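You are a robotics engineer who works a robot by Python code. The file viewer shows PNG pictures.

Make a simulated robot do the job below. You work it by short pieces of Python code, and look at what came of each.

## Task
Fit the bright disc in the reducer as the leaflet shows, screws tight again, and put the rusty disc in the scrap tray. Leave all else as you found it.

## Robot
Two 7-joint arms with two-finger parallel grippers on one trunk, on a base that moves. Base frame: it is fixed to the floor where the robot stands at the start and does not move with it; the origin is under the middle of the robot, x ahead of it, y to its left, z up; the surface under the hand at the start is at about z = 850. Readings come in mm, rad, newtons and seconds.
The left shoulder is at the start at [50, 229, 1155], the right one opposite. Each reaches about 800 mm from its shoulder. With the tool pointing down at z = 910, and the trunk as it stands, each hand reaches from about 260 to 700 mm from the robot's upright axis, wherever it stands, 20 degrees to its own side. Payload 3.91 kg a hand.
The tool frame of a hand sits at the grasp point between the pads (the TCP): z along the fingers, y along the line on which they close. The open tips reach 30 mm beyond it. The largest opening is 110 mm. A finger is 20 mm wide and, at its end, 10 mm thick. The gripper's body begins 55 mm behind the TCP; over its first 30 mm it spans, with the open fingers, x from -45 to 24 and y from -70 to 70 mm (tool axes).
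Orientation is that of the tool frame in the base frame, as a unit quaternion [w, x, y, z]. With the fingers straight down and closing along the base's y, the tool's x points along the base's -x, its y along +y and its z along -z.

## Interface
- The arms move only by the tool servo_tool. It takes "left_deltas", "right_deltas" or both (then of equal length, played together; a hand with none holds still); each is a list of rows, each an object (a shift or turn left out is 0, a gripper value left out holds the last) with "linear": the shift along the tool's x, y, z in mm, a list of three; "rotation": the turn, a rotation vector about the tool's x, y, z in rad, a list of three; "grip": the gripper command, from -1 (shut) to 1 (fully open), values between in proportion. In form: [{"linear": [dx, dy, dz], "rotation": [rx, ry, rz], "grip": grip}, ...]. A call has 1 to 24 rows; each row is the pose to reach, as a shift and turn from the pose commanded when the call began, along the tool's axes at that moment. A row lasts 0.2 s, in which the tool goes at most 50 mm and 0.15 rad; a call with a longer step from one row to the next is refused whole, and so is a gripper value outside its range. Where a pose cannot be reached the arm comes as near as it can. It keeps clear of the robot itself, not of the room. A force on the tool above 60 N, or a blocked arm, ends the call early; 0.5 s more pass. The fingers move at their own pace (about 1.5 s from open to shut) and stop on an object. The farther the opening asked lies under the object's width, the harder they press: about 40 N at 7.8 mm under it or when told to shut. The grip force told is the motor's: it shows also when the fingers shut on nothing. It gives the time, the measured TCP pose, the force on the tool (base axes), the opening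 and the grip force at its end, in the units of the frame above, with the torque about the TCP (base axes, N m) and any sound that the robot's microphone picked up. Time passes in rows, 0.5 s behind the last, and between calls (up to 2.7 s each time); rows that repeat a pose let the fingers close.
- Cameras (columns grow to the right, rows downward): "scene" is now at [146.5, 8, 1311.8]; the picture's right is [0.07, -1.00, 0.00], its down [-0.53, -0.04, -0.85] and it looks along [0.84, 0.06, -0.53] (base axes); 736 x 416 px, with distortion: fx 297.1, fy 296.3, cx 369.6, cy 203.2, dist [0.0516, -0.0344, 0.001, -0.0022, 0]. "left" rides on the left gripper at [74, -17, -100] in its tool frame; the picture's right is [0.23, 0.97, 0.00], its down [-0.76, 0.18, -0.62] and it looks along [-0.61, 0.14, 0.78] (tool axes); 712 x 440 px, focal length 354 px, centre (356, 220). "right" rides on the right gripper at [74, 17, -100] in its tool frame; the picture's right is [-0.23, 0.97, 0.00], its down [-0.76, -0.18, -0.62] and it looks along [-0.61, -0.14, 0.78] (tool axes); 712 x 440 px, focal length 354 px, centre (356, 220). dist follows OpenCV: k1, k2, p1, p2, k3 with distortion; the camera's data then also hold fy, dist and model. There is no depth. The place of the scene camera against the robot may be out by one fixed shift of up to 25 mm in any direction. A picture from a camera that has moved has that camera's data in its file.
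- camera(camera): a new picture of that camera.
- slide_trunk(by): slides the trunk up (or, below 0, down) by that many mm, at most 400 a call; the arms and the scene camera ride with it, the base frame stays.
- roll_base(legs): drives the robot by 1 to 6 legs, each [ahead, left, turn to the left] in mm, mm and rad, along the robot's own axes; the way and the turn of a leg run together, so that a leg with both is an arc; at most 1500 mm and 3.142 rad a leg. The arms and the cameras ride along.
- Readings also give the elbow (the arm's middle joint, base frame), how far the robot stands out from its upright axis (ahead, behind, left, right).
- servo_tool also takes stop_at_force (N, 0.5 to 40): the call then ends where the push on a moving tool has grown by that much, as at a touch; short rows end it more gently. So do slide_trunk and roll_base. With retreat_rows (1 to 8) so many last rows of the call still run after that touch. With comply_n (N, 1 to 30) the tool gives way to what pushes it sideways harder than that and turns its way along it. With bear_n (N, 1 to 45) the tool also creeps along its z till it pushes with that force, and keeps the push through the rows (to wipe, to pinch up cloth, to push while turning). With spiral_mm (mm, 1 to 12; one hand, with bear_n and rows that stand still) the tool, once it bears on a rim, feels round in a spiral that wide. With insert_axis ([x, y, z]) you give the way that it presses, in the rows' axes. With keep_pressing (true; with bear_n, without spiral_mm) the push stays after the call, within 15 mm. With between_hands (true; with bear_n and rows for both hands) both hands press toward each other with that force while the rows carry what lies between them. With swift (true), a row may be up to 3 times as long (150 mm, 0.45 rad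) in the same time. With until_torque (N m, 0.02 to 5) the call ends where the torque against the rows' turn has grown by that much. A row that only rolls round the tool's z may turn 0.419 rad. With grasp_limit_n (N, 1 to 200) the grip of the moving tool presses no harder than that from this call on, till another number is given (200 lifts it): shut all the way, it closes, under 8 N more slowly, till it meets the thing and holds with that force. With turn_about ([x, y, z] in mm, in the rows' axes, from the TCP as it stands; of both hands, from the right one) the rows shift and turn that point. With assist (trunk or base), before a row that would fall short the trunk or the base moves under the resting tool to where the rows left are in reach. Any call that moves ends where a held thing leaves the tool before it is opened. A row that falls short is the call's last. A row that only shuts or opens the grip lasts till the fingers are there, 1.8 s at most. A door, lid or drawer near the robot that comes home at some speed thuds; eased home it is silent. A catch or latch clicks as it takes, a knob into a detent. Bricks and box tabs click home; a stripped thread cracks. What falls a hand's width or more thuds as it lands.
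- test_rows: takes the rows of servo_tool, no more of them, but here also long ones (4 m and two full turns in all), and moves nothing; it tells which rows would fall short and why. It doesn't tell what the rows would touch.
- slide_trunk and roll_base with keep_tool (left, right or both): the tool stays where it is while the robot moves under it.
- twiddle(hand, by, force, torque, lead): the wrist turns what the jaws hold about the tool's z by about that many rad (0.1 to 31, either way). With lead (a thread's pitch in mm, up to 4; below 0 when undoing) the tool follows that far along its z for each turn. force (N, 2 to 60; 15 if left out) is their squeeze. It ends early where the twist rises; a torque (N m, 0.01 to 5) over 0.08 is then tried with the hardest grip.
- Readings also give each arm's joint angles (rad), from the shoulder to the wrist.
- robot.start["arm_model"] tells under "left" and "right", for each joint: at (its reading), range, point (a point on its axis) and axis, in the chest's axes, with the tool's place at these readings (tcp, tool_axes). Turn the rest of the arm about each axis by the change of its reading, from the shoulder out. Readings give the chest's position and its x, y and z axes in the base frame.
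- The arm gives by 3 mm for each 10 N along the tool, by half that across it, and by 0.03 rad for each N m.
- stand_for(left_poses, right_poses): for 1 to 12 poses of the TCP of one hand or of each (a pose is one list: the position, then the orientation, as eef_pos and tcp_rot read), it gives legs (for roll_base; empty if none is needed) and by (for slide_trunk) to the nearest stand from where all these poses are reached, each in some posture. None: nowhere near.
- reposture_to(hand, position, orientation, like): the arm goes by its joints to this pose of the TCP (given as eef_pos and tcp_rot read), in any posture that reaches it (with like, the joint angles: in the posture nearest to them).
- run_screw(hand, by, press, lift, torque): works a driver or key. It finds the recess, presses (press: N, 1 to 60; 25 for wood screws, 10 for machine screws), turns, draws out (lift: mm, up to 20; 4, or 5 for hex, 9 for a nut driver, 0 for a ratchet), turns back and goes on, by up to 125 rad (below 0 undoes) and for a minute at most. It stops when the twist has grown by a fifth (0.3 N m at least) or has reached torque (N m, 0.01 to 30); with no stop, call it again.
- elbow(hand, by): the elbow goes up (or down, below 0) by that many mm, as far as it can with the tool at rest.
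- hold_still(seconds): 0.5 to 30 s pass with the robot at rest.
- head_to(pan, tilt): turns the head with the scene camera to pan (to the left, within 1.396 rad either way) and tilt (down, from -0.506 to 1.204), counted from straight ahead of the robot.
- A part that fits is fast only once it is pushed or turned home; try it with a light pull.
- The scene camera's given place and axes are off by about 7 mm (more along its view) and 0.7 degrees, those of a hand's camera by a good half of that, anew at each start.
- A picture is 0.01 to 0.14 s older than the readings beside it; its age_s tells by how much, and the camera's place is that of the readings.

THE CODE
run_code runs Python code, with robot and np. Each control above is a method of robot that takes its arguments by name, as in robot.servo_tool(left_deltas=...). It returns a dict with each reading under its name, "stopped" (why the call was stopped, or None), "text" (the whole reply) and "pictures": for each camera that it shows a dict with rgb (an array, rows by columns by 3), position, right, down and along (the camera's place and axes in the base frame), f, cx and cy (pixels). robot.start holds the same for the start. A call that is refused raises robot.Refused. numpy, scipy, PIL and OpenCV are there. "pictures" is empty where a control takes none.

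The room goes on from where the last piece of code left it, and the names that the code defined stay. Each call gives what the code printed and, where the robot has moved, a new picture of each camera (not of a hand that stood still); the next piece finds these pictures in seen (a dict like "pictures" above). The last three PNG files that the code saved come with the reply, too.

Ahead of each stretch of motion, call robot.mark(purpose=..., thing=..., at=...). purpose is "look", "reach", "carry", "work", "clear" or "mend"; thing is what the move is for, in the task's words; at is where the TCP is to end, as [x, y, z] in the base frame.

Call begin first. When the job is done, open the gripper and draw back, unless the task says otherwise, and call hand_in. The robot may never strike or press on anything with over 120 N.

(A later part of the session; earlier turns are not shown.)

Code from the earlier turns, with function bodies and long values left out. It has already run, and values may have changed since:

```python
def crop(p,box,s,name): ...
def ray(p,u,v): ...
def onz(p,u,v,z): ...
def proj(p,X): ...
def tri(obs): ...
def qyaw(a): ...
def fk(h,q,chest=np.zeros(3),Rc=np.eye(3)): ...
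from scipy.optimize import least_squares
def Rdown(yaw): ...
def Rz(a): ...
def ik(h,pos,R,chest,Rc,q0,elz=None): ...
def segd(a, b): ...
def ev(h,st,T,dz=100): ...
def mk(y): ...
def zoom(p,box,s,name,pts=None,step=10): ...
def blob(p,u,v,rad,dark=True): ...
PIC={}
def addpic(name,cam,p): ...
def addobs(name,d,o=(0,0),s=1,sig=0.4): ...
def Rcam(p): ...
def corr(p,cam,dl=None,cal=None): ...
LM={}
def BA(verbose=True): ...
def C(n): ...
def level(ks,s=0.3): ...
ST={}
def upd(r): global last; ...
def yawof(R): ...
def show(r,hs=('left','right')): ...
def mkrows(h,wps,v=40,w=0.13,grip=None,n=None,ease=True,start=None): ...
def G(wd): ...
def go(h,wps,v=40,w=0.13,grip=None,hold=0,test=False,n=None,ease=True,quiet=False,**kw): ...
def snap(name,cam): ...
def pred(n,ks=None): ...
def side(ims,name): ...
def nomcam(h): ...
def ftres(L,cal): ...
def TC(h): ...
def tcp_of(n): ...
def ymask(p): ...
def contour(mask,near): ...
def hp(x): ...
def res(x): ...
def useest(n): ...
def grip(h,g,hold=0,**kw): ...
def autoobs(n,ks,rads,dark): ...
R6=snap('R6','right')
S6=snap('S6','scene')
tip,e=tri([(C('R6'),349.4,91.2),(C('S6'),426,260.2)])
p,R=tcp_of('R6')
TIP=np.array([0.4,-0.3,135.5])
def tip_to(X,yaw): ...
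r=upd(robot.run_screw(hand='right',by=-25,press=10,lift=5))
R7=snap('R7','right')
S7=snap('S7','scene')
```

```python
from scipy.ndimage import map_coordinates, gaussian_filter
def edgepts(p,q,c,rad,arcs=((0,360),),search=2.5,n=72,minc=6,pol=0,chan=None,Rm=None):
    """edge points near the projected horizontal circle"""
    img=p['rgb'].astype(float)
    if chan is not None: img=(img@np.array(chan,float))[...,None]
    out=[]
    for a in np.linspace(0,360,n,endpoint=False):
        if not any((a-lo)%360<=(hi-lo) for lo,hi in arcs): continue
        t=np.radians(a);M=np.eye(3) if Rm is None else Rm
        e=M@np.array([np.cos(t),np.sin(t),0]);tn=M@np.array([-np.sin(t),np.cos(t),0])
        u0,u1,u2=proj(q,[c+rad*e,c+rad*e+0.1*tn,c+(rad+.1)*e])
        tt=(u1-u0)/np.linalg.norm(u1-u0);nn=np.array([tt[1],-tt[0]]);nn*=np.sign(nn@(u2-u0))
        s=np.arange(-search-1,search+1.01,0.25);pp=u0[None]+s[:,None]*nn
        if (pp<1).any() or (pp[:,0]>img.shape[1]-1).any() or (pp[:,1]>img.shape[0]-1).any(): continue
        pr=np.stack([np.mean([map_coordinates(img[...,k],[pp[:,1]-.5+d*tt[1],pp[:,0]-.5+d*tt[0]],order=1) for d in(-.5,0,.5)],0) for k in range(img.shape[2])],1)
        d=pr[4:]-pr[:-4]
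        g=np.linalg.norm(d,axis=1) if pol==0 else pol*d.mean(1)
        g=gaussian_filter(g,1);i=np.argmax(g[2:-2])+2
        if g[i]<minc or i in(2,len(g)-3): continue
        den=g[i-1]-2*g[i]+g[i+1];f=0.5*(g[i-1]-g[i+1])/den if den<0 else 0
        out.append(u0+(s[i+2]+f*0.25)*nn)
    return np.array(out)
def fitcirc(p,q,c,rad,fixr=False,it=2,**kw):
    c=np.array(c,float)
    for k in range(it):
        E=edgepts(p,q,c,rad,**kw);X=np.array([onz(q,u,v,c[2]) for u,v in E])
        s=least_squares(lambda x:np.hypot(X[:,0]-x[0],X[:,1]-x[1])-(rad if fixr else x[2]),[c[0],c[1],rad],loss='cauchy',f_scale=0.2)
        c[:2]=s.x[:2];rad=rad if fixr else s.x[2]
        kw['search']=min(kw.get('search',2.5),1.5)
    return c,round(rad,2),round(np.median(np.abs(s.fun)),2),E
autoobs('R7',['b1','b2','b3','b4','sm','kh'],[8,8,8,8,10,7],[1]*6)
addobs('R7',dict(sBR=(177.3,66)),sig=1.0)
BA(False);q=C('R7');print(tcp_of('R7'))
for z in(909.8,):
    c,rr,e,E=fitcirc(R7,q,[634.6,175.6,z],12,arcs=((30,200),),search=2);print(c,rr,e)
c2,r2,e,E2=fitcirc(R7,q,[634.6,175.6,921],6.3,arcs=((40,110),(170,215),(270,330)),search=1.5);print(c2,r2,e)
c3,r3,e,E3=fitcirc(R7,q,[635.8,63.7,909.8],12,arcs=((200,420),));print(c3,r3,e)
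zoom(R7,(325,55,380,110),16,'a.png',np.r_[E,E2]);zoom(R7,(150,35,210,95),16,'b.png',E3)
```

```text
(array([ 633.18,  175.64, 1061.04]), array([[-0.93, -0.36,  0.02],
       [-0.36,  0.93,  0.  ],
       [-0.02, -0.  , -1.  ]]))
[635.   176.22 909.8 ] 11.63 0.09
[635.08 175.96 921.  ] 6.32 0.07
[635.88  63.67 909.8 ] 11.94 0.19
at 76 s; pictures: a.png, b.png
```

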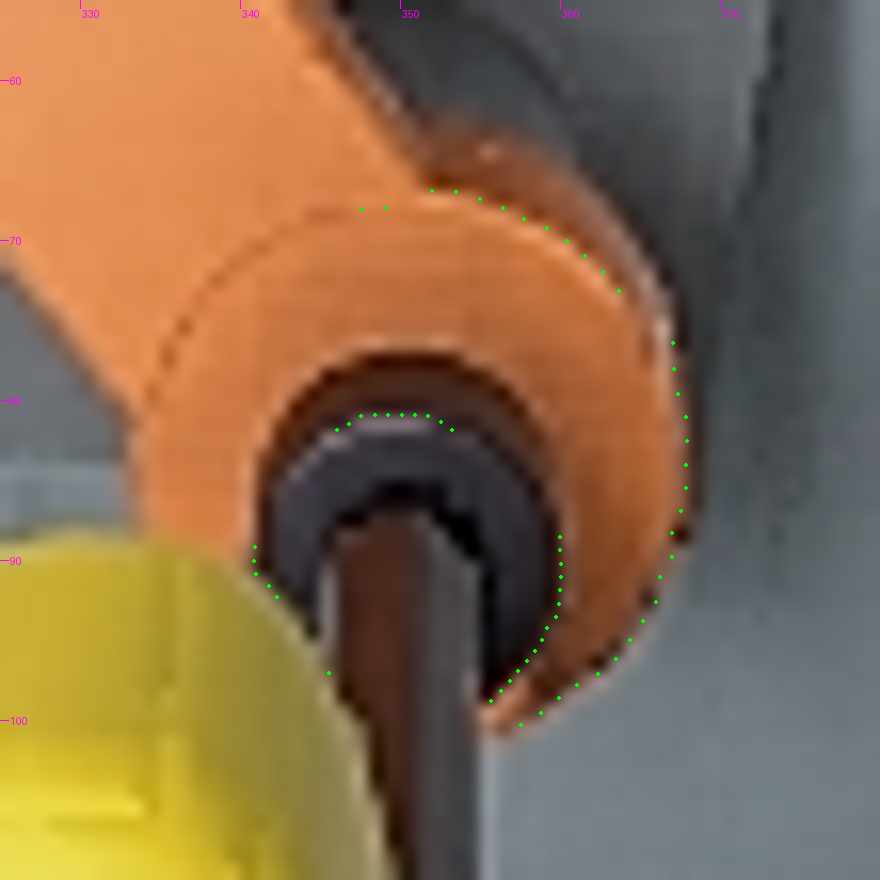

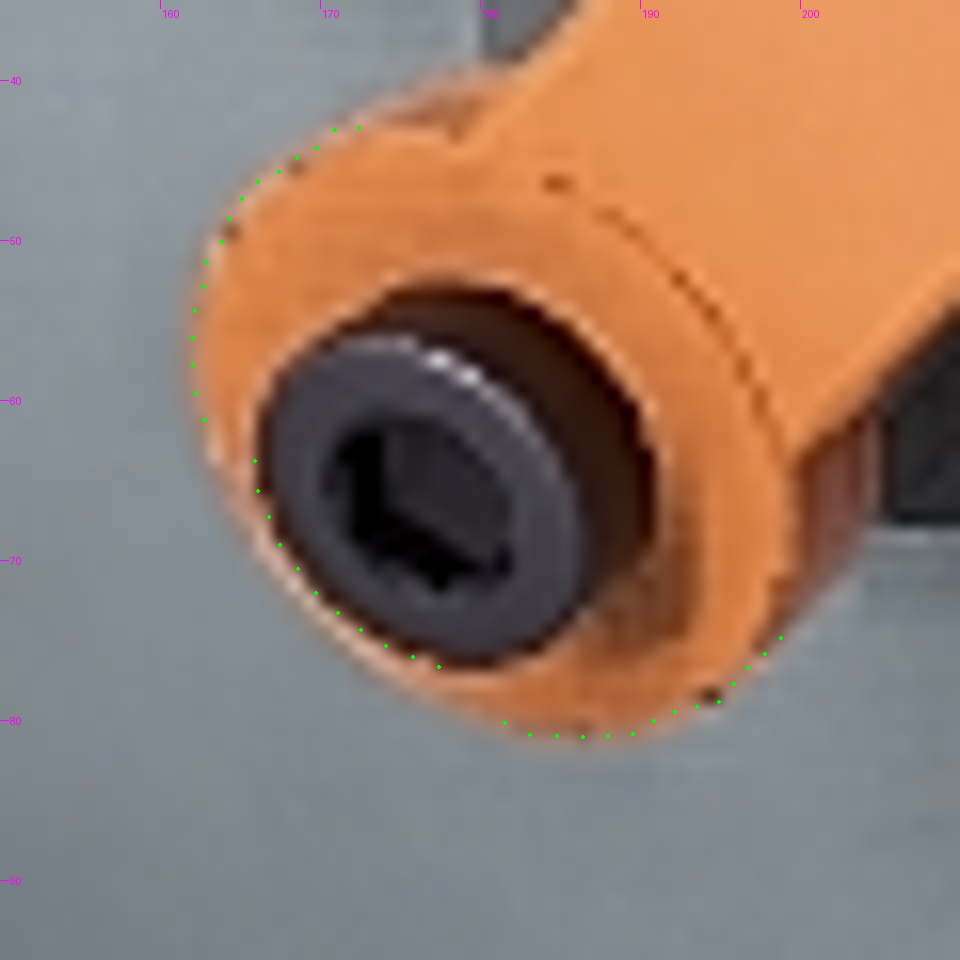

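```python
SC={'BL':np.array([634.9,175.9]),'FL':LM['sFL'][:2].copy(),'FR':LM['sFR'][:2].copy(),'BR':LM['sBR'][:2].copy()}
useest('R7')
r=go('right',[tip_to([*SC['BL'],927],-np.pi/2)],v=15,w=0.14)
r=upd(robot.run_screw(hand='right',by=-25,press=10,lift=5));show(r,('right',))
R8=snap('R8','right');S8=snap('S8','scene')
zoom(R8,(250,20,450,180),7,'a.png');zoom(S8,(380,200,520,330),8,'b.png')
```

```text
t 79.1 stopped None
right [ 635.   175.6 1062. ] yaw -1.568 z [-0.   5.7] F [0.8, 0.1, -0.8] M [0.01, -0.01, 0.01] w 17.1 g 39.6 
   q [1.346, 0.611, -1.314, 1.913, -1.703, 1.745, -0.106] elb [584.6, -119.6, 1202.4]
  > right joints allow a turn about the tool's z of: [3.142, -2.793]
t 136.5 stopped None
right [ 631.2  174.7 1061.3] yaw 0.719 z [17.3 10.8] F [-0.2, 0.5, 0.5] M [0.01, -0.02, 0.0] w 17.1 g 39.9 
   q [1.438, 0.635, -1.438, 1.939, -1.669, 1.648, -2.372] elb [584.6, -124.4, 1224.8]
  > turned: -6.318
at 136 s; pictures: scene, right, a.png, b.png
```

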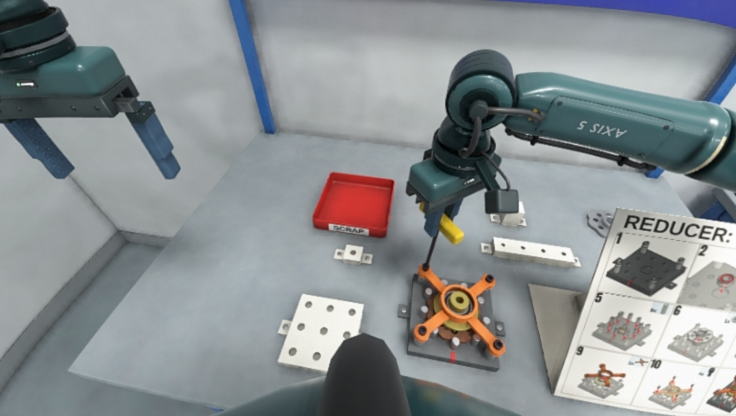

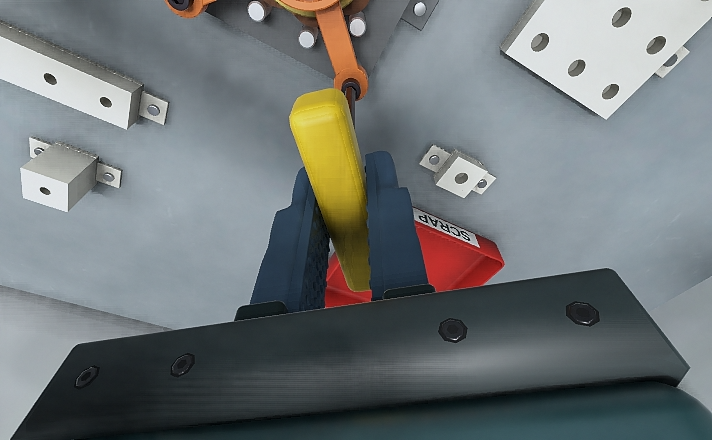

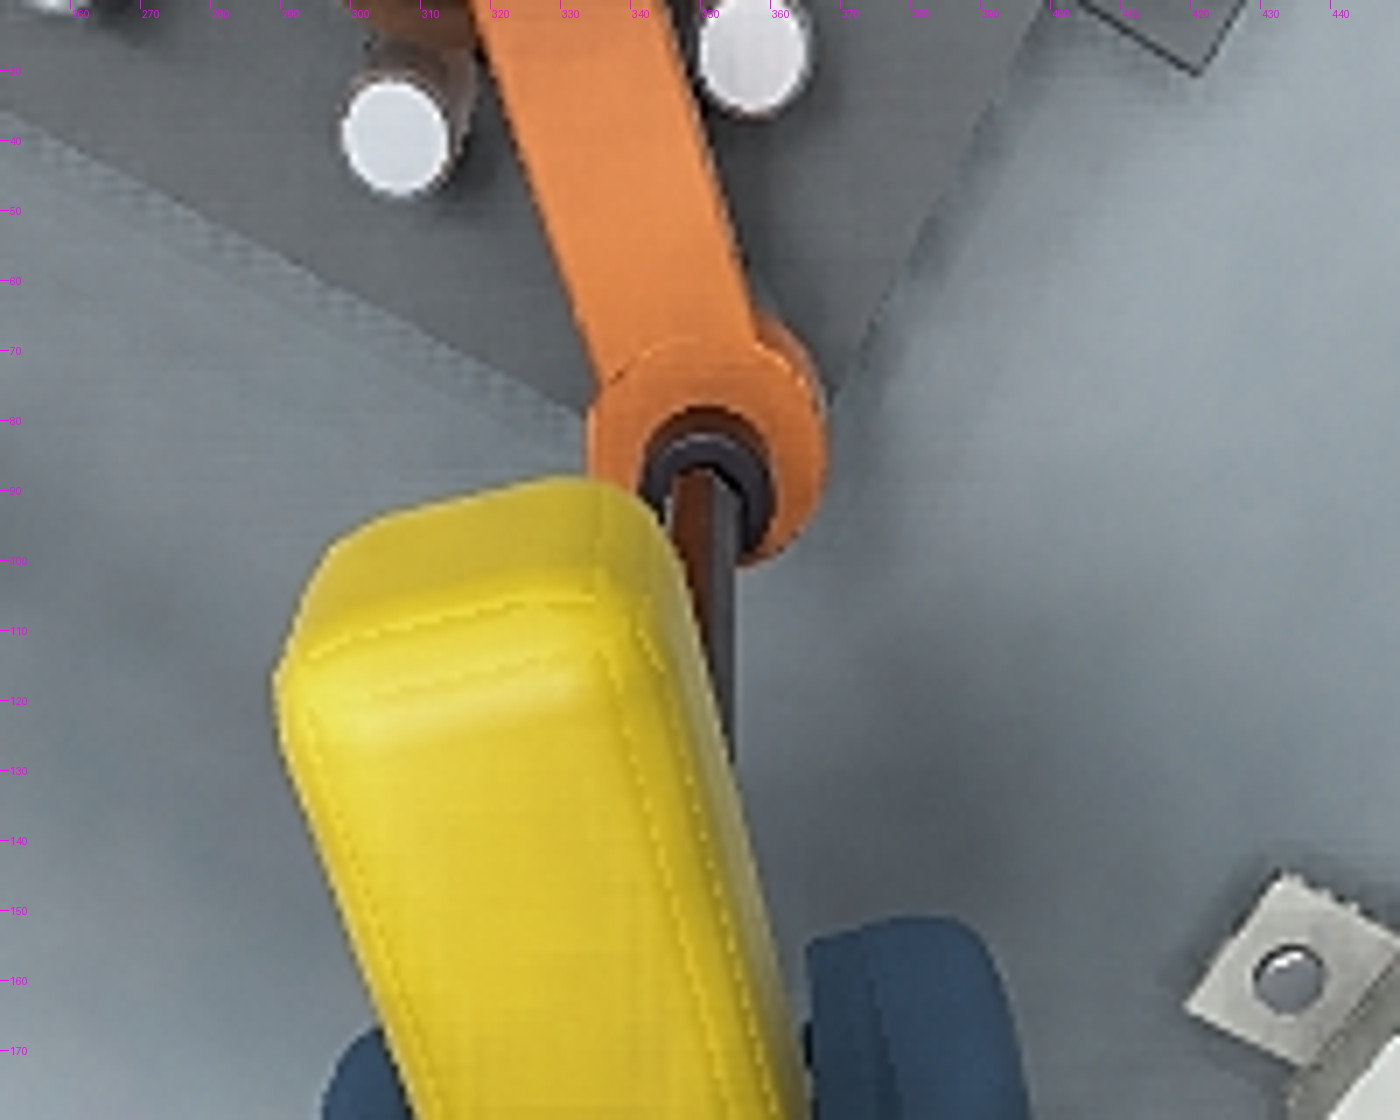

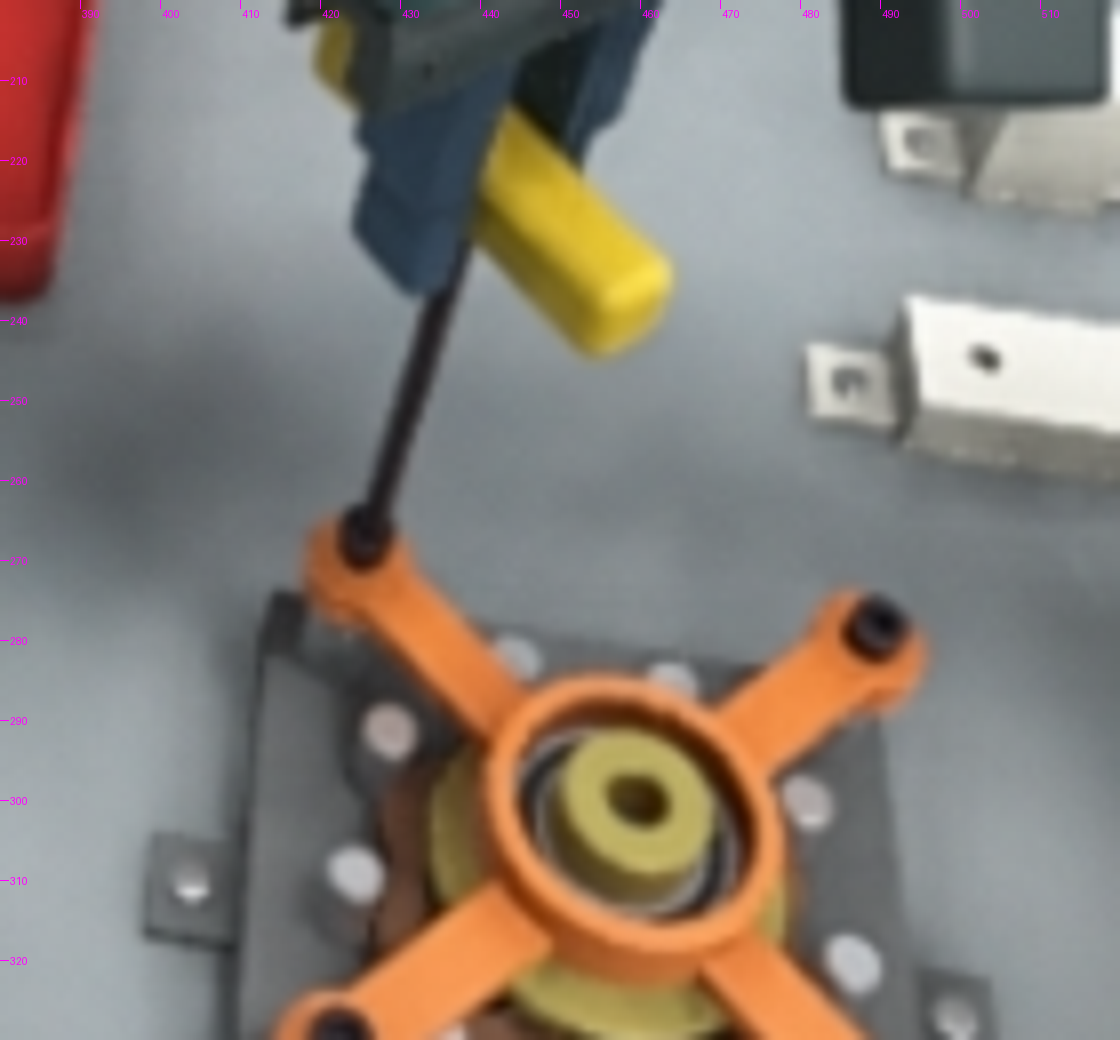

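```python
print(r['text'])
autoobs('R8',['b1','b2','sm','kh','p11','p12','p13','p22','p21'],[9,10,10,7,13,13,13,14,13],[1]*9)
BA(False);q=C('R8');print(tcp_of('R8'))
c,rr,e,E=fitcirc(R8,q,[634.9,175.9,909.8],11.7,arcs=((50,200),(240,300)),search=2);print(c,rr,e)
for z in(921,922.5):
    c2,r2,e,E2=fitcirc(R8,q,[634.9,175.9,z],6.3,arcs=((60,130),(190,245),(290,350)),search=1.5);print(c2,r2,e)
side([zoom(R7,(325,55,380,110),14,None),zoom(R8,(325,55,380,110),14,None,np.r_[E,E2])],'a.png')
side([zoom(S,(410,250,445,285),14,None) for S in(S6,S7,S8)],'b.png')
```

```text
t: 136.5
left_eef_pos: [538.5, 556.4, 1182.7]
left_tcp_rot: [0.0, -0.1, 0.995, 0.0]
left_force: [0.3, -0.5, 0.1]
left_moment: [0.0, 0.04, -0.04]
left_width: 110.0
left_gripper_force: 0.1
left_joint angles: [-0.511, 2.257, 0.621, 1.977, 2.115, -1.346, 0.723]
left_elbow: [271.7, 690.8, 1430.7]
right_eef_pos: [631.2, 174.7, 1061.3]
right_tcp_rot: [0.01, -0.352, 0.936, 0.002]
right_force: [-0.2, 0.5, 0.5]
right_moment: [0.01, -0.02, 0.0]
right_width: 17.1
right_gripper_force: 39.9
right_joint angles: [1.438, 0.635, -1.438, 1.939, -1.669, 1.648, -2.372]
right_elbow: [584.6, -124.4, 1224.8]
trunk travel left (down, up): [-478.0, 25.0]
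robot x, y, heading: [203.9, 208.7, 0.203]
stands out: [462.0, 295.0, 536.0, 458.0]
chest position: [203.6, 205.0, 1258.1]
chest axes: [[0.9802, 0.1982, 0.0], [-0.1982, 0.9802, 0.0], [0.0, 0.0, 1.0]]
head pan, tilt: [0.0, 0.799]
turned: -6.318
(array([ 632.23,  174.64, 1061.54]), array([[-0.75, -0.66,  0.02],
       [-0.66,  0.75,  0.01],
       [-0.02, -0.01, -1.  ]]))
[634.89 176.13 909.8 ] 11.84 0.12
[635.17 176.63 921.  ] 6.39 0.06
[634.68 176.39 922.5 ] 6.35 0.06
at 136 s; pictures: a.png, b.png
```

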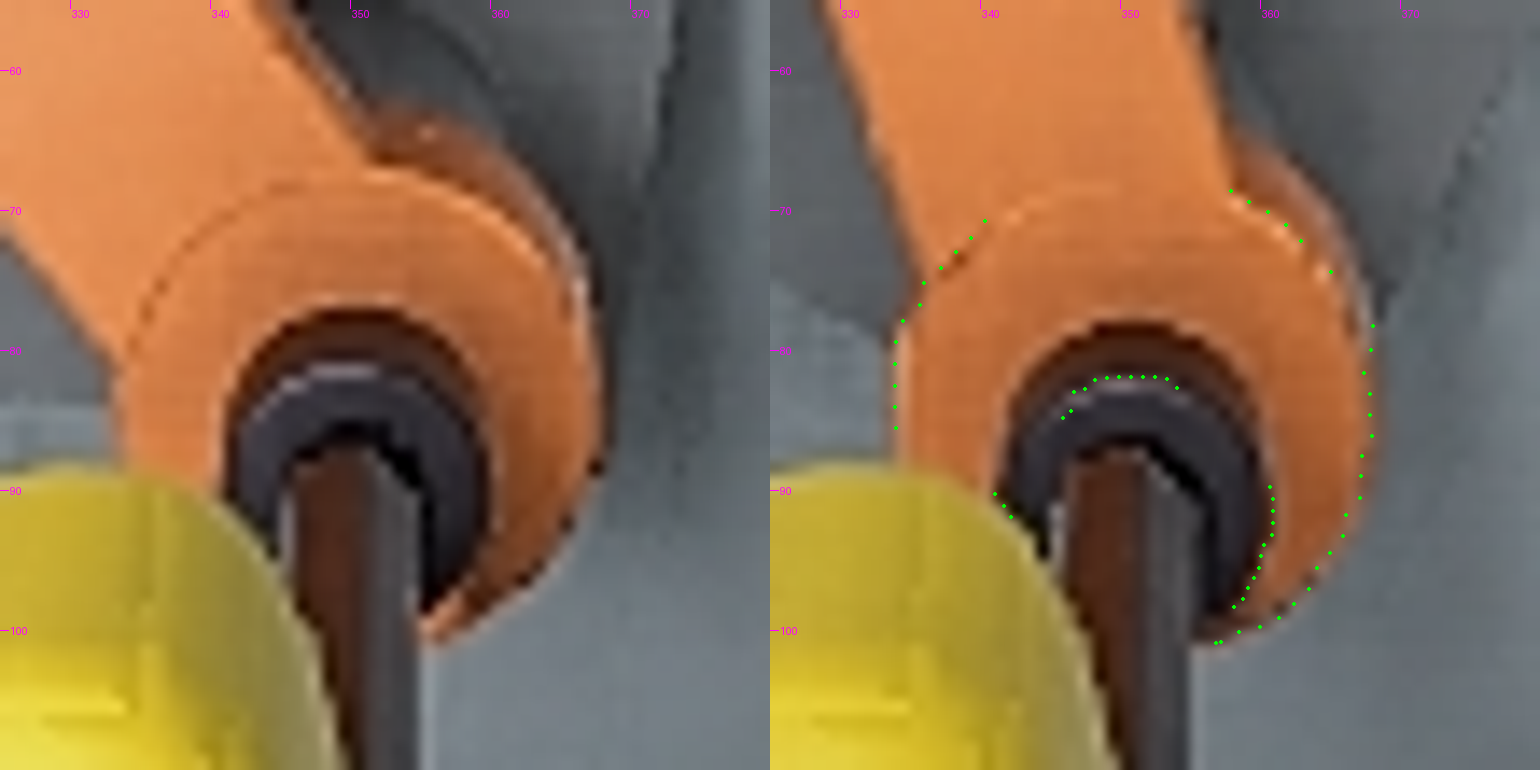

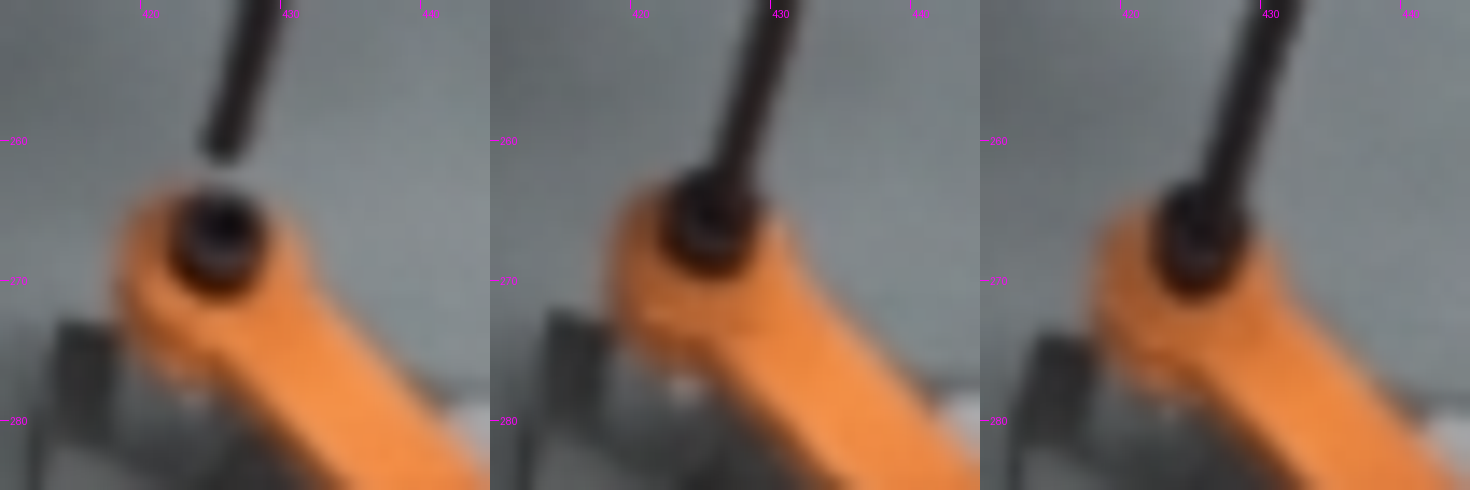

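```python
useest('R8')
robot.mark(purpose='work',thing='front-left screw',at=[*SC['FL'],1059])
p=ST['right'][0]
r=go('right',[(p+[0,0,14],0.6),tip_to([*(SC['FL']+[12,0]),942],-1.2),tip_to([*SC['FL'],936],-np.pi/2+0.1),tip_to([*SC['FL'],924],-np.pi/2)],v=20,w=0.13)
R9=snap('R9','right');S9=snap('S9','scene')
zoom(R9,(300,20,560,200),6,'a.png',list(pred('R9').values()))
```

```text
t 140.8 stopped None
right [ 523.3  174.9 1059.2] yaw -1.565 z [ 1.4 -4.2] F [-0.2, -0.1, -0.2] M [0.01, -0.01, 0.02] w 17.1 g 39.7 
   q [1.382, 0.606, -1.41, 2.279, -1.656, 1.714, 0.278] elb [585.7, -113.8, 1209.0]
  > right joints allow a turn about the tool's z of: [2.793, -3.142]
at 141 s; pictures: scene, right, a.png
```

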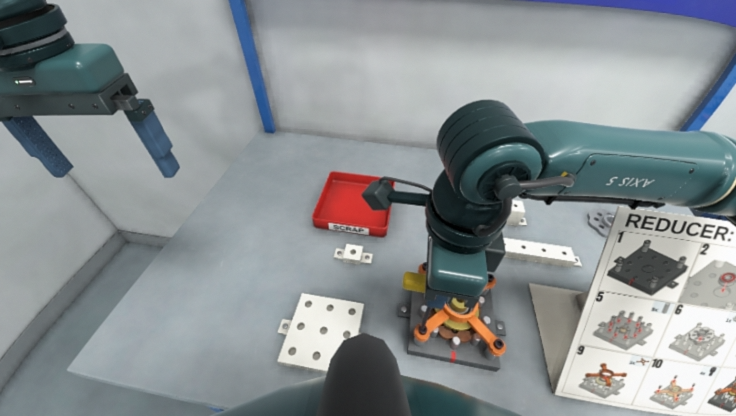

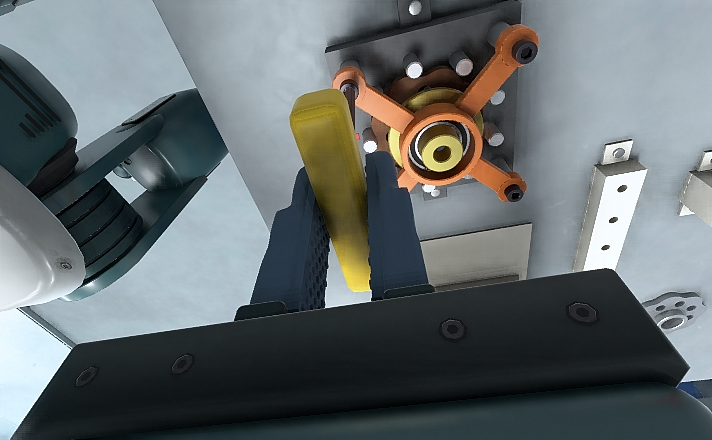

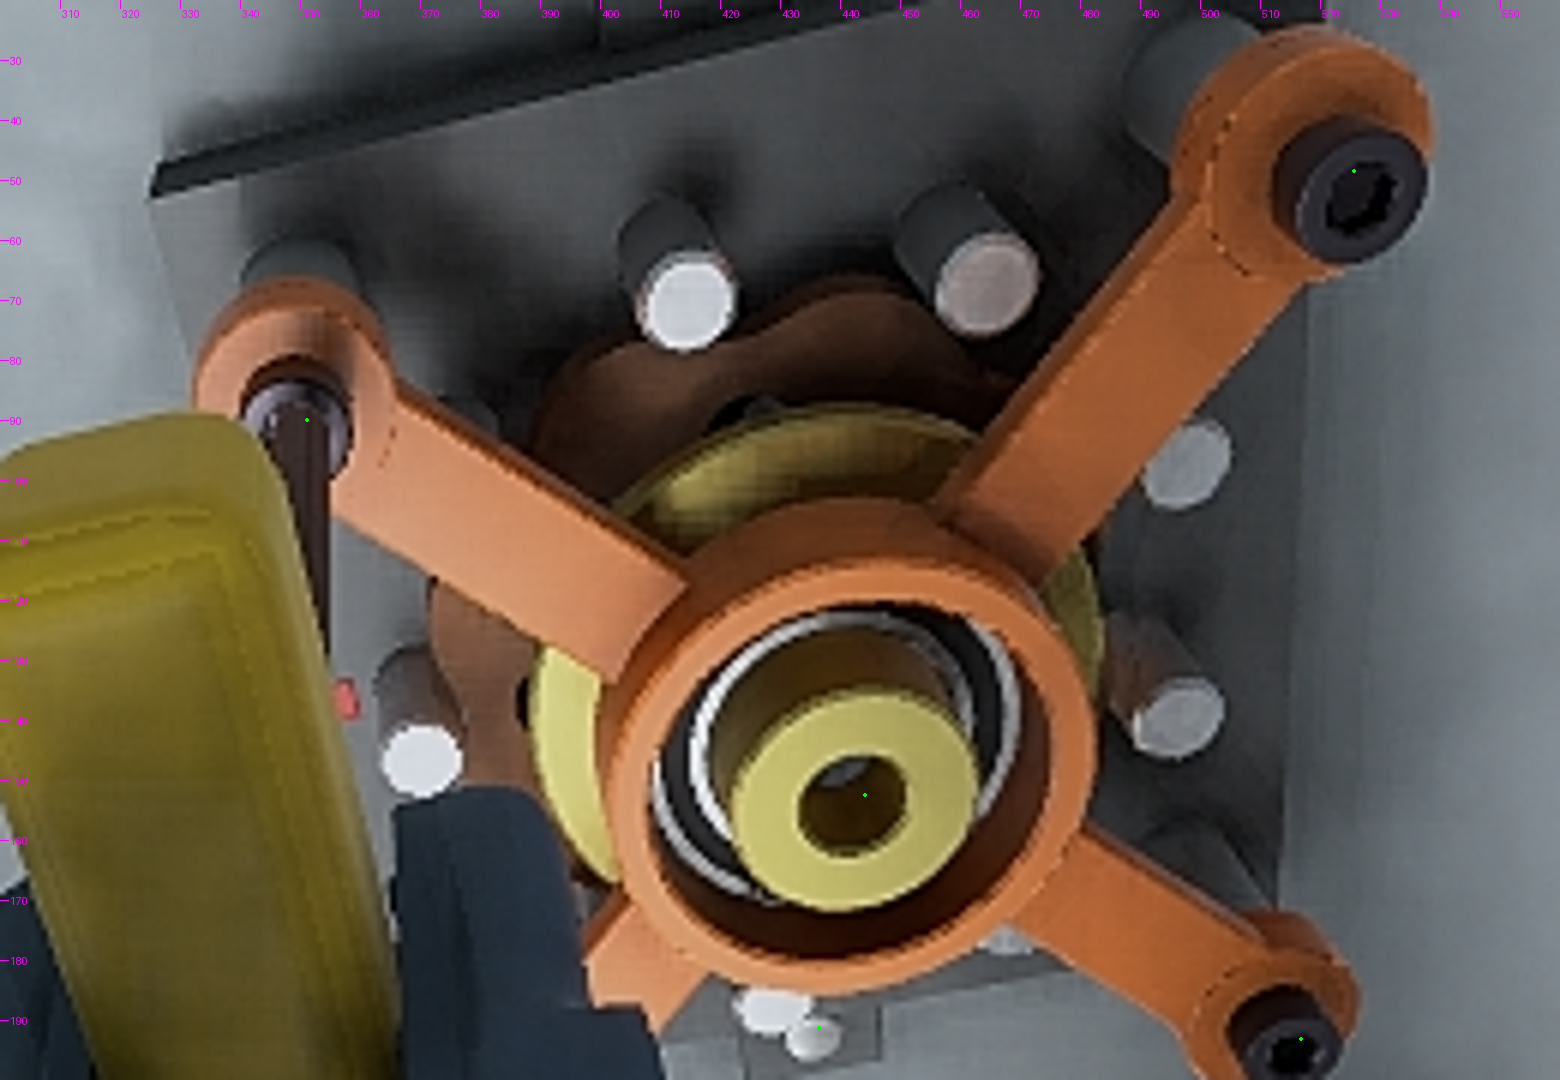

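```python
addobs('R9',dict(hub=(853,805),sFL=(296,431),sBR=(1288,1056),tR=(814,1039)),(300,20),6)
autoobs('R9',['b1','b2','b3'],[7.5,7,6.5],[1]*3);addobs('R9',dict(tL=blob(R9,414.5,8,8,False)),sig=0.7)
BA(False);q=C('R9');print(tcp_of('R9'))
def headz(n,k,uv):
    o,d=ray(C(n),*uv);xy=SC[k];t=((xy-o[:2])@d[:2])/(d[:2]@d[:2]);X=o+t*d;return X,np.linalg.norm(X[:2]-xy)
print('BL',headz('R9','BL',(300+1361/6,20+197/6)),'hub',LM['hub'],LM['sFL'],LM['sBR'])
p,R=tcp_of('R9');print('tip',p+R@TIP)
r=upd(robot.elbow(hand='right',by=70));show(r,('right',))
r=upd(robot.run_screw(hand='right',by=-21,press=10,lift=5));show(r,('right',))
R10=snap('R10','right');S10=snap('S10','scene')
zoom(R10,(250,0,560,200),5,'a.png',list(pred('R10').values()))
```

```text
(array([ 523.05,  175.43, 1058.69]), array([[-0.,  1.,  0.],
       [ 1.,  0., -0.],
       [-0.,  0., -1.]]))
BL (array([634.7 , 175.67, 922.37]), np.float64(0.30506910747581917)) hub [578.52 119.35 926.71] [522.28 174.68 918.12] [635.3   63.85 918.2 ]
tip [523.06 175.6  923.19]
t 141.8 stopped None
right [ 523.1  175.  1059.6] yaw -1.564 z [ 1.4 -1.4] F [0.3, -0.4, -0.8] M [-0.02, 0.0, -0.01] w 17.1 g 40.4 
   q [1.634, 0.614, -1.669, 2.279, -1.573, 1.494, 0.284] elb [591.8, -117.2, 1272.6]
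t 204.4 stopped the bit has found no recess
right [ 520.6  176.7 1052.9] yaw -1.836 z [ -5.2 -39.3] F [-0.2, -0.6, -0.8] M [-0.03, -0.01, 0.02] w 17.1 g 40.0 
   q [1.513, 0.585, -1.56, 2.258, -1.606, 1.62, 0.567] elb [591.5, -107.4, 1236.5]
  > turned: 0.0
  > stopped: the bit has found no recess
at 204 s; pictures: scene, right, a.png
```

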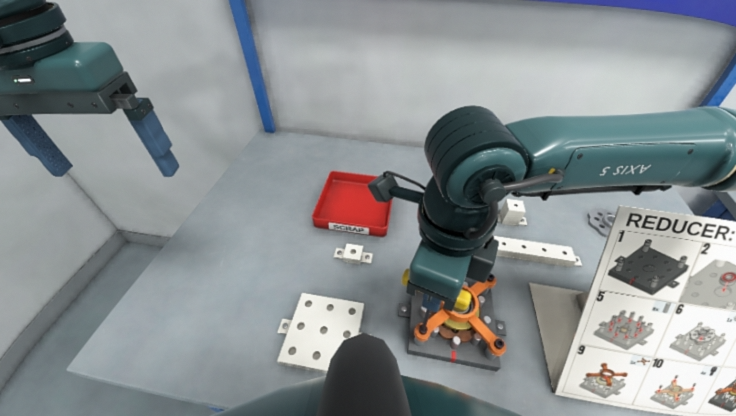

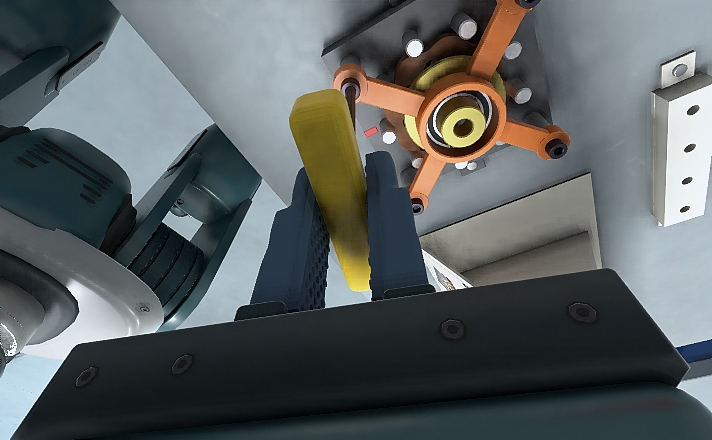

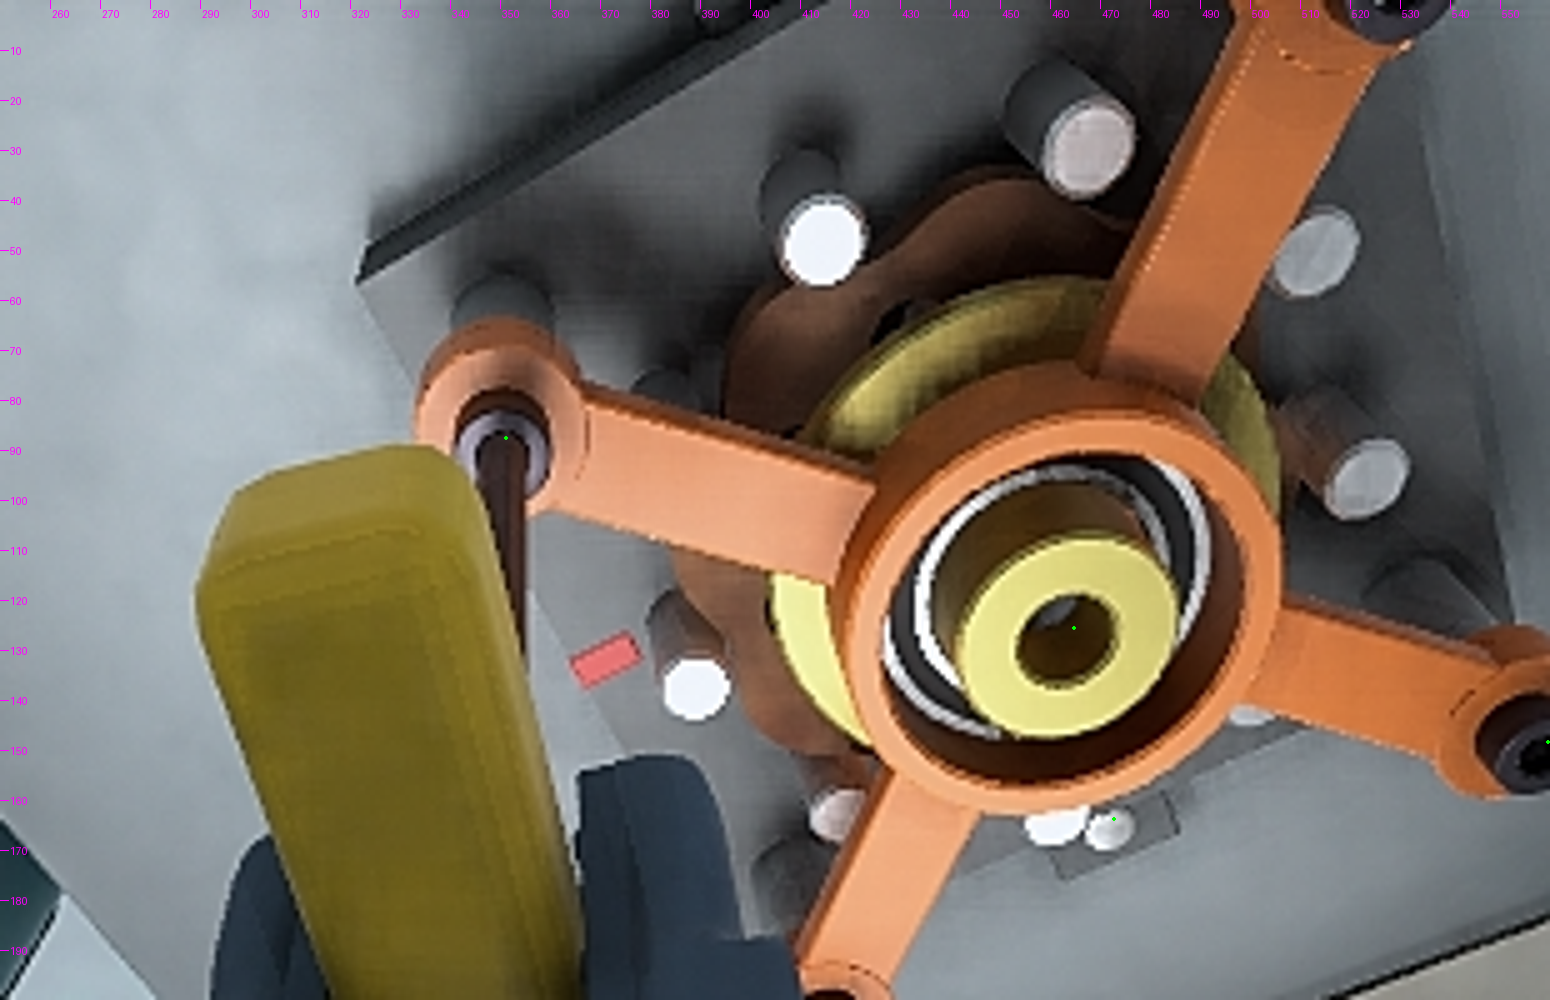

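```python
addobs('R10',dict(hub=(1066,641),sFL=(502,453),tR=(1109,830),sBR=(1541,755)),(250,0),5)
autoobs('R10',['b1','b2','b3','b4'],[8,7.5,7,6.5],[1]*4)
BA();p,R=tcp_of('R10');print(p,R[:,2],'tip',p+R@TIP)
side([zoom(P_,(330,65,370,110),14,None) for P_ in(R6,R9,R10)],'a.png')
```

```text
S0 rms 0.2 [-0.1  -0.49  0.47 -0.45 -0.52 -0.5 ] []
S1 rms 0.16 [ 0.3  -0.34 -0.03 -0.21  0.18 -0.68] []
S2 rms 0.17 [ 0.04 -0.6  -0.26 -0.83 -0.2  -0.36] []
R0 rms 0.18 [ 0.3   0.27  0.2   0.07 -0.53 -0.69] []
R2 rms 0.15 [ 0.   -0.91  0.09 -1.34 -0.5   1.12] []
L0 rms 0.15 [ 0.18  0.08 -0.07  0.39 -0.25 -0.05] []
L2 rms 0.22 [-0.68  0.19 -0.48  0.65  1.36 -0.38] []
S3 rms 0.18 [-0.39  0.94 -0.03  0.12  0.25  0.72] []
R3 rms 0.22 [ 0.03 -0.93  1.02 -0.17 -0.61  0.55] []
L3 rms 0.15 [ 0.34 -0.39  0.36 -1.11 -0.99 -0.04] []
R4 rms 0.13 [-0.44  0.43 -0.32  0.65 -0.09 -0.47] []
R5 rms 0.09 [-0.27  0.48  0.09  0.32  0.29 -0.46] []
R6 rms 0.18 [-0.22  0.78 -0.18 -0.11 -0.78 -1.05] []
S6 rms 0.12 [-0.15  0.51 -0.15  1.11  0.38  0.37] []
R7 rms 0.22 [-0.27 -0.26  0.05  0.04 -0.09 -0.28] []
R8 rms 0.08 [-0.17 -0.94 -0.24 -1.17  0.25 -0.4 ] []
R9 rms 0.35 [ 0.92  0.16 -0.31  1.16 -0.13 -0.45] []
R10 rms 0.1 [ 0.72  0.97 -0.03  0.73 -1.35  0.5 ] []
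scene [ -0.06  -1.27   3.06   3.61  22.62  -0.07 -10.76  -2.09  -5.61] +- [3.8  3.17 4.21 1.78 1.61 1.5  3.74 3.88 3.78]
left [-2.18 -0.23  6.76  1.15 -4.19 -4.89] +- [0.44 0.42 0.38 2.46 2.46 1.65]
right [ 2.37 -3.74 -0.84  2.97  7.21 -3.78] +- [0.25 0.26 0.41 1.38 1.17 1.14]
b1 [754.86  11.12 870.43] +- [0.4 0.4 0.7]
b2 [755.33 -28.85 870.43] +- [0.4 0.5 0.7]
b3 [755.84 -68.83 870.44] +- [0.5 0.5 0.7]
b4 [ 756.36 -108.95  870.44] +- [0.6 0.7 0.7]
bL [754.38  41.15 852.94] +- [0.4 0.4 0.7]
hub [578.26 119.27 926.8 ] +- [0.4 0.4 0.6]
kL [849.48  12.09 853.23] +- [0.5 0.5 0.9]
kh [850.07 -17.75 897.41] +- [0.8 0.7 0.9]
lfT [ 641.99  -34.61 1111.99] +- [0.7 0.8 0.8]
p22 [510.74 333.45 865.81] +- [0.5 0.5 0.9]
sBL [633.96 175.73 918.11] +- [0.4 0.4 0.6]
sBR [635.11  63.74 918.36] +- [0.4 0.4 0.6]
sFL [522.05 174.54 918.25] +- [0.4 0.4 0.6]
sFR [523.17  62.22 918.2 ] +- [0.4 0.4 0.6]
sm [675.94 320.12 865.04] +- [0.5 0.5 0.8]
smL [675.29 350.37 853.91] +- [0.7 0.6 0.9]
smR [676.15 290.27 853.91] +- [0.6 0.6 0.8]
tL [577.58 202.99 854.12] +- [0.4 0.4 0.7]
tR [579.54  34.63 855.1 ] +- [0.4 0.4 0.7]
[ 521.48  177.09 1051.08] [-0.01 -0.04 -1.  ] tip [520.61 172.18 915.67]
at 204 s; pictures: a.png
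```

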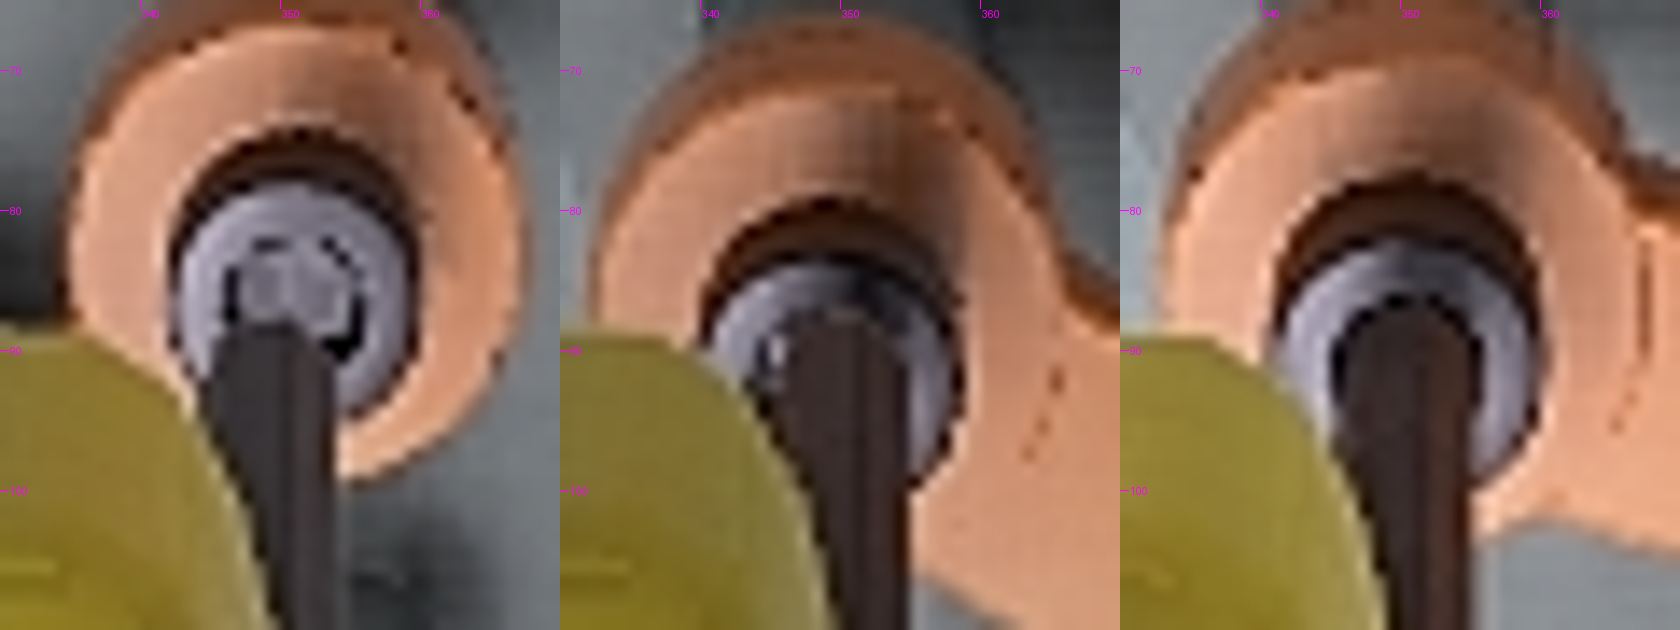

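```python
TIP=np.array([1.4,0.2,135.5])
SC={k:LM['s'+k][:2].copy() for k in('BL','FL','FR','BR')}
ST['right']=tcp_of('R10');y=yawof(ST['right'][1])
robot.mark(purpose='mend',thing='hex key in the front-left screw',at=[*SC['FL'],1049])
r=go('right',[tip_to([*SC['FL'],916.3],y)],v=4,w=0.02)
r=upd(robot.servo_tool(right_deltas=[{}]*5,bear_n=8));show(r,('right',))
R11=snap('R11','right');zoom(R11,(330,65,370,110),14,'a.png')
```

```text
t 205.5 stopped None
right [ 521.6  171.7 1052.1] yaw -1.835 z [-4.  2.] F [0.2, -1.2, -1.7] M [-0.15, -0.05, 0.02] w 17.1 g 39.9 
   q [1.503, 0.63, -1.55, 2.29, -1.621, 1.592, 0.552] elb [583.8, -123.7, 1239.1]
  > right joints allow a turn about the tool's z of: [2.443, -3.491]
t 206.7 stopped None
right [ 520.3  172.5 1050.7] yaw -1.832 z [-3.5 -5.2] F [-1.2, -3.4, 8.0] M [-0.38, 0.09, 0.05] w 17.1 g 40.2 
   q [1.499, 0.623, -1.553, 2.283, -1.623, 1.593, 0.548] elb [585.1, -119.7, 1234.9]
  > right joints allow a turn about the tool's z of: [2.443, -3.491]
at 207 s; pictures: scene, right, a.png
```

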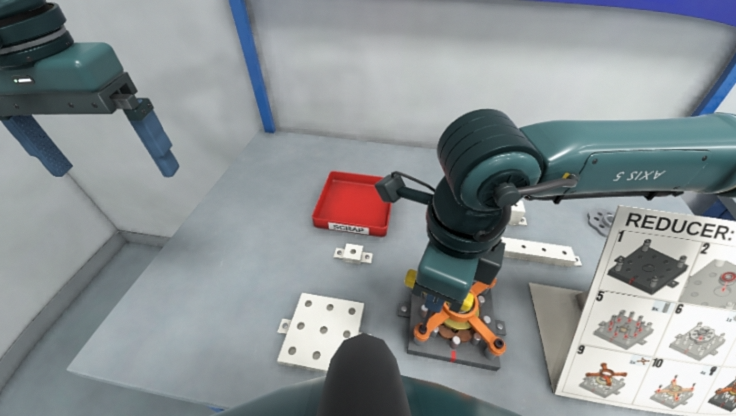

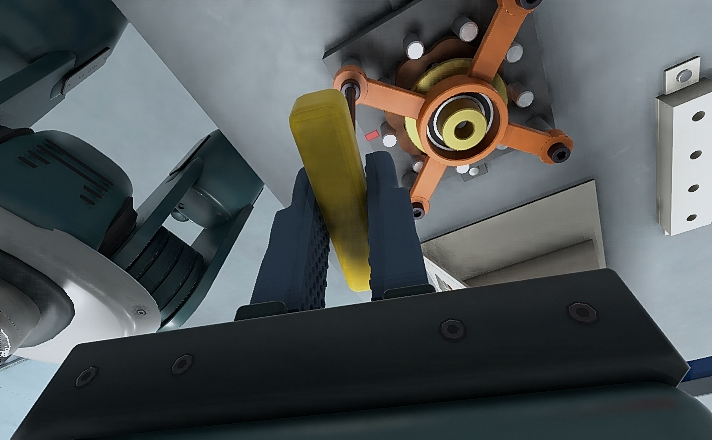

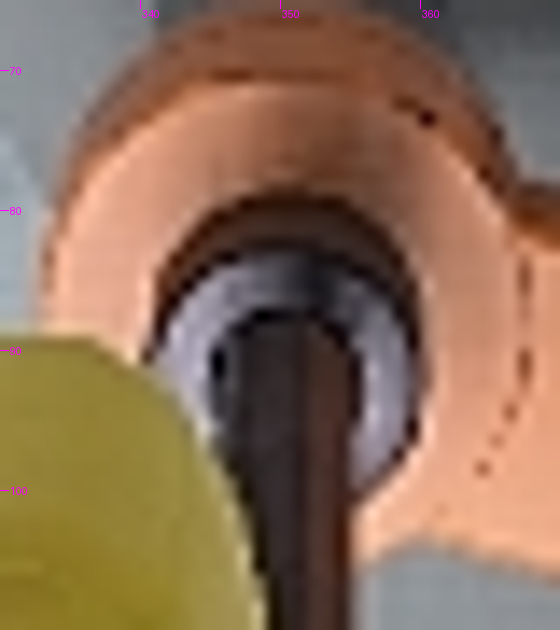

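```python
def roll(h,ang,step=0.14,shift=(0,0,0),about=None,hold=0,**kw):
    N=int(np.ceil(abs(ang)/step-1e-9));sh=ST[h][1].T@np.array(shift,float)
    rows=[{'rotation':[0,0,ang*(i+1)/N],'linear':(sh*min(1,(i+1)/3)).round(3).tolist()} for i in range(N)]
    rows+=[dict(rows[-1])]*hold
    if about is not None: kw['turn_about']=list(map(float,about))
    r=upd(robot.servo_tool(**{h+'_deltas':rows},**kw));show(r,(h,));return r
robot.mark(purpose='work',thing='front-left screw',at=[*SC['FL'],1050])
r=roll('right',-1.2,step=0.06,shift=(-0.4,-1.3,0),about=TIP,bear_n=10,until_torque=0.25)
```

```text
t 208.5 stopped stopped in row 7 (right hand): the torque grew by the amount asked; the commanded pose is now the measured one
right [ 522.   170.9 1051.6] yaw -1.545 z [-2.9  5.6] F [0.5, -0.2, 0.6] M [-0.01, -0.02, -0.05] w 17.1 g 40.0 
   q [1.497, 0.635, -1.552, 2.29, -1.63, 1.587, 0.257] elb [587.4, -123.9, 1232.0]
  > right joints allow a turn about the tool's z of: [2.793, -3.142]
  > stopped in row 7 (right hand): the torque grew by the amount asked; the commanded pose is now the measured one
at 208 s; pictures: scene, right
```

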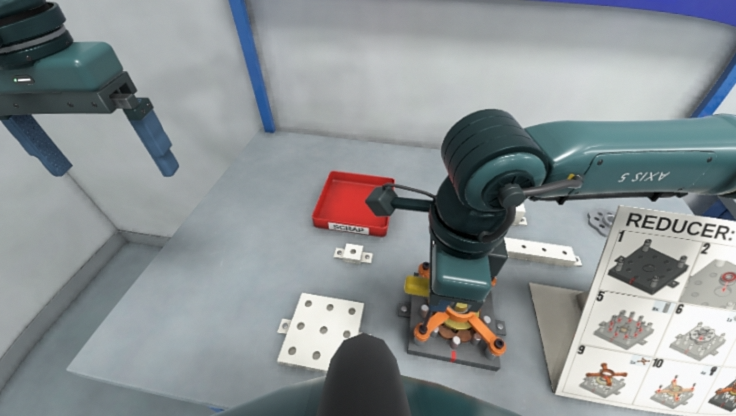

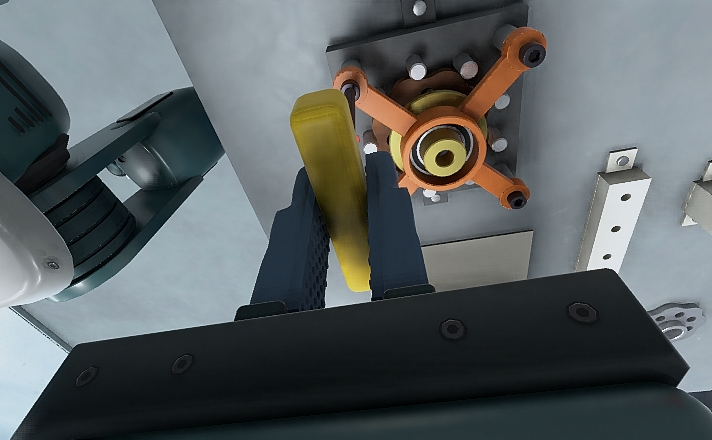

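```python
r=roll('right',-2.4,step=0.12,about=TIP,bear_n=10,hold=2)
R12=snap('R12','right');zoom(R12,(330,65,370,110),14,'a.png')
```

```text
t 213.1 stopped None
right [ 523.5  174.2 1050.8] yaw 0.851 z [ 3.2 12.4] F [0.2, 0.4, 9.2] M [0.12, 0.06, 0.01] w 17.1 g 40.1 
   q [1.511, 0.63, -1.562, 2.283, -1.63, 1.571, -2.138] elb [588.8, -121.1, 1243.0]
  > right joints allow a turn about the tool's z of: [5.236, -0.873]
at 213 s; pictures: scene, right, a.png
```

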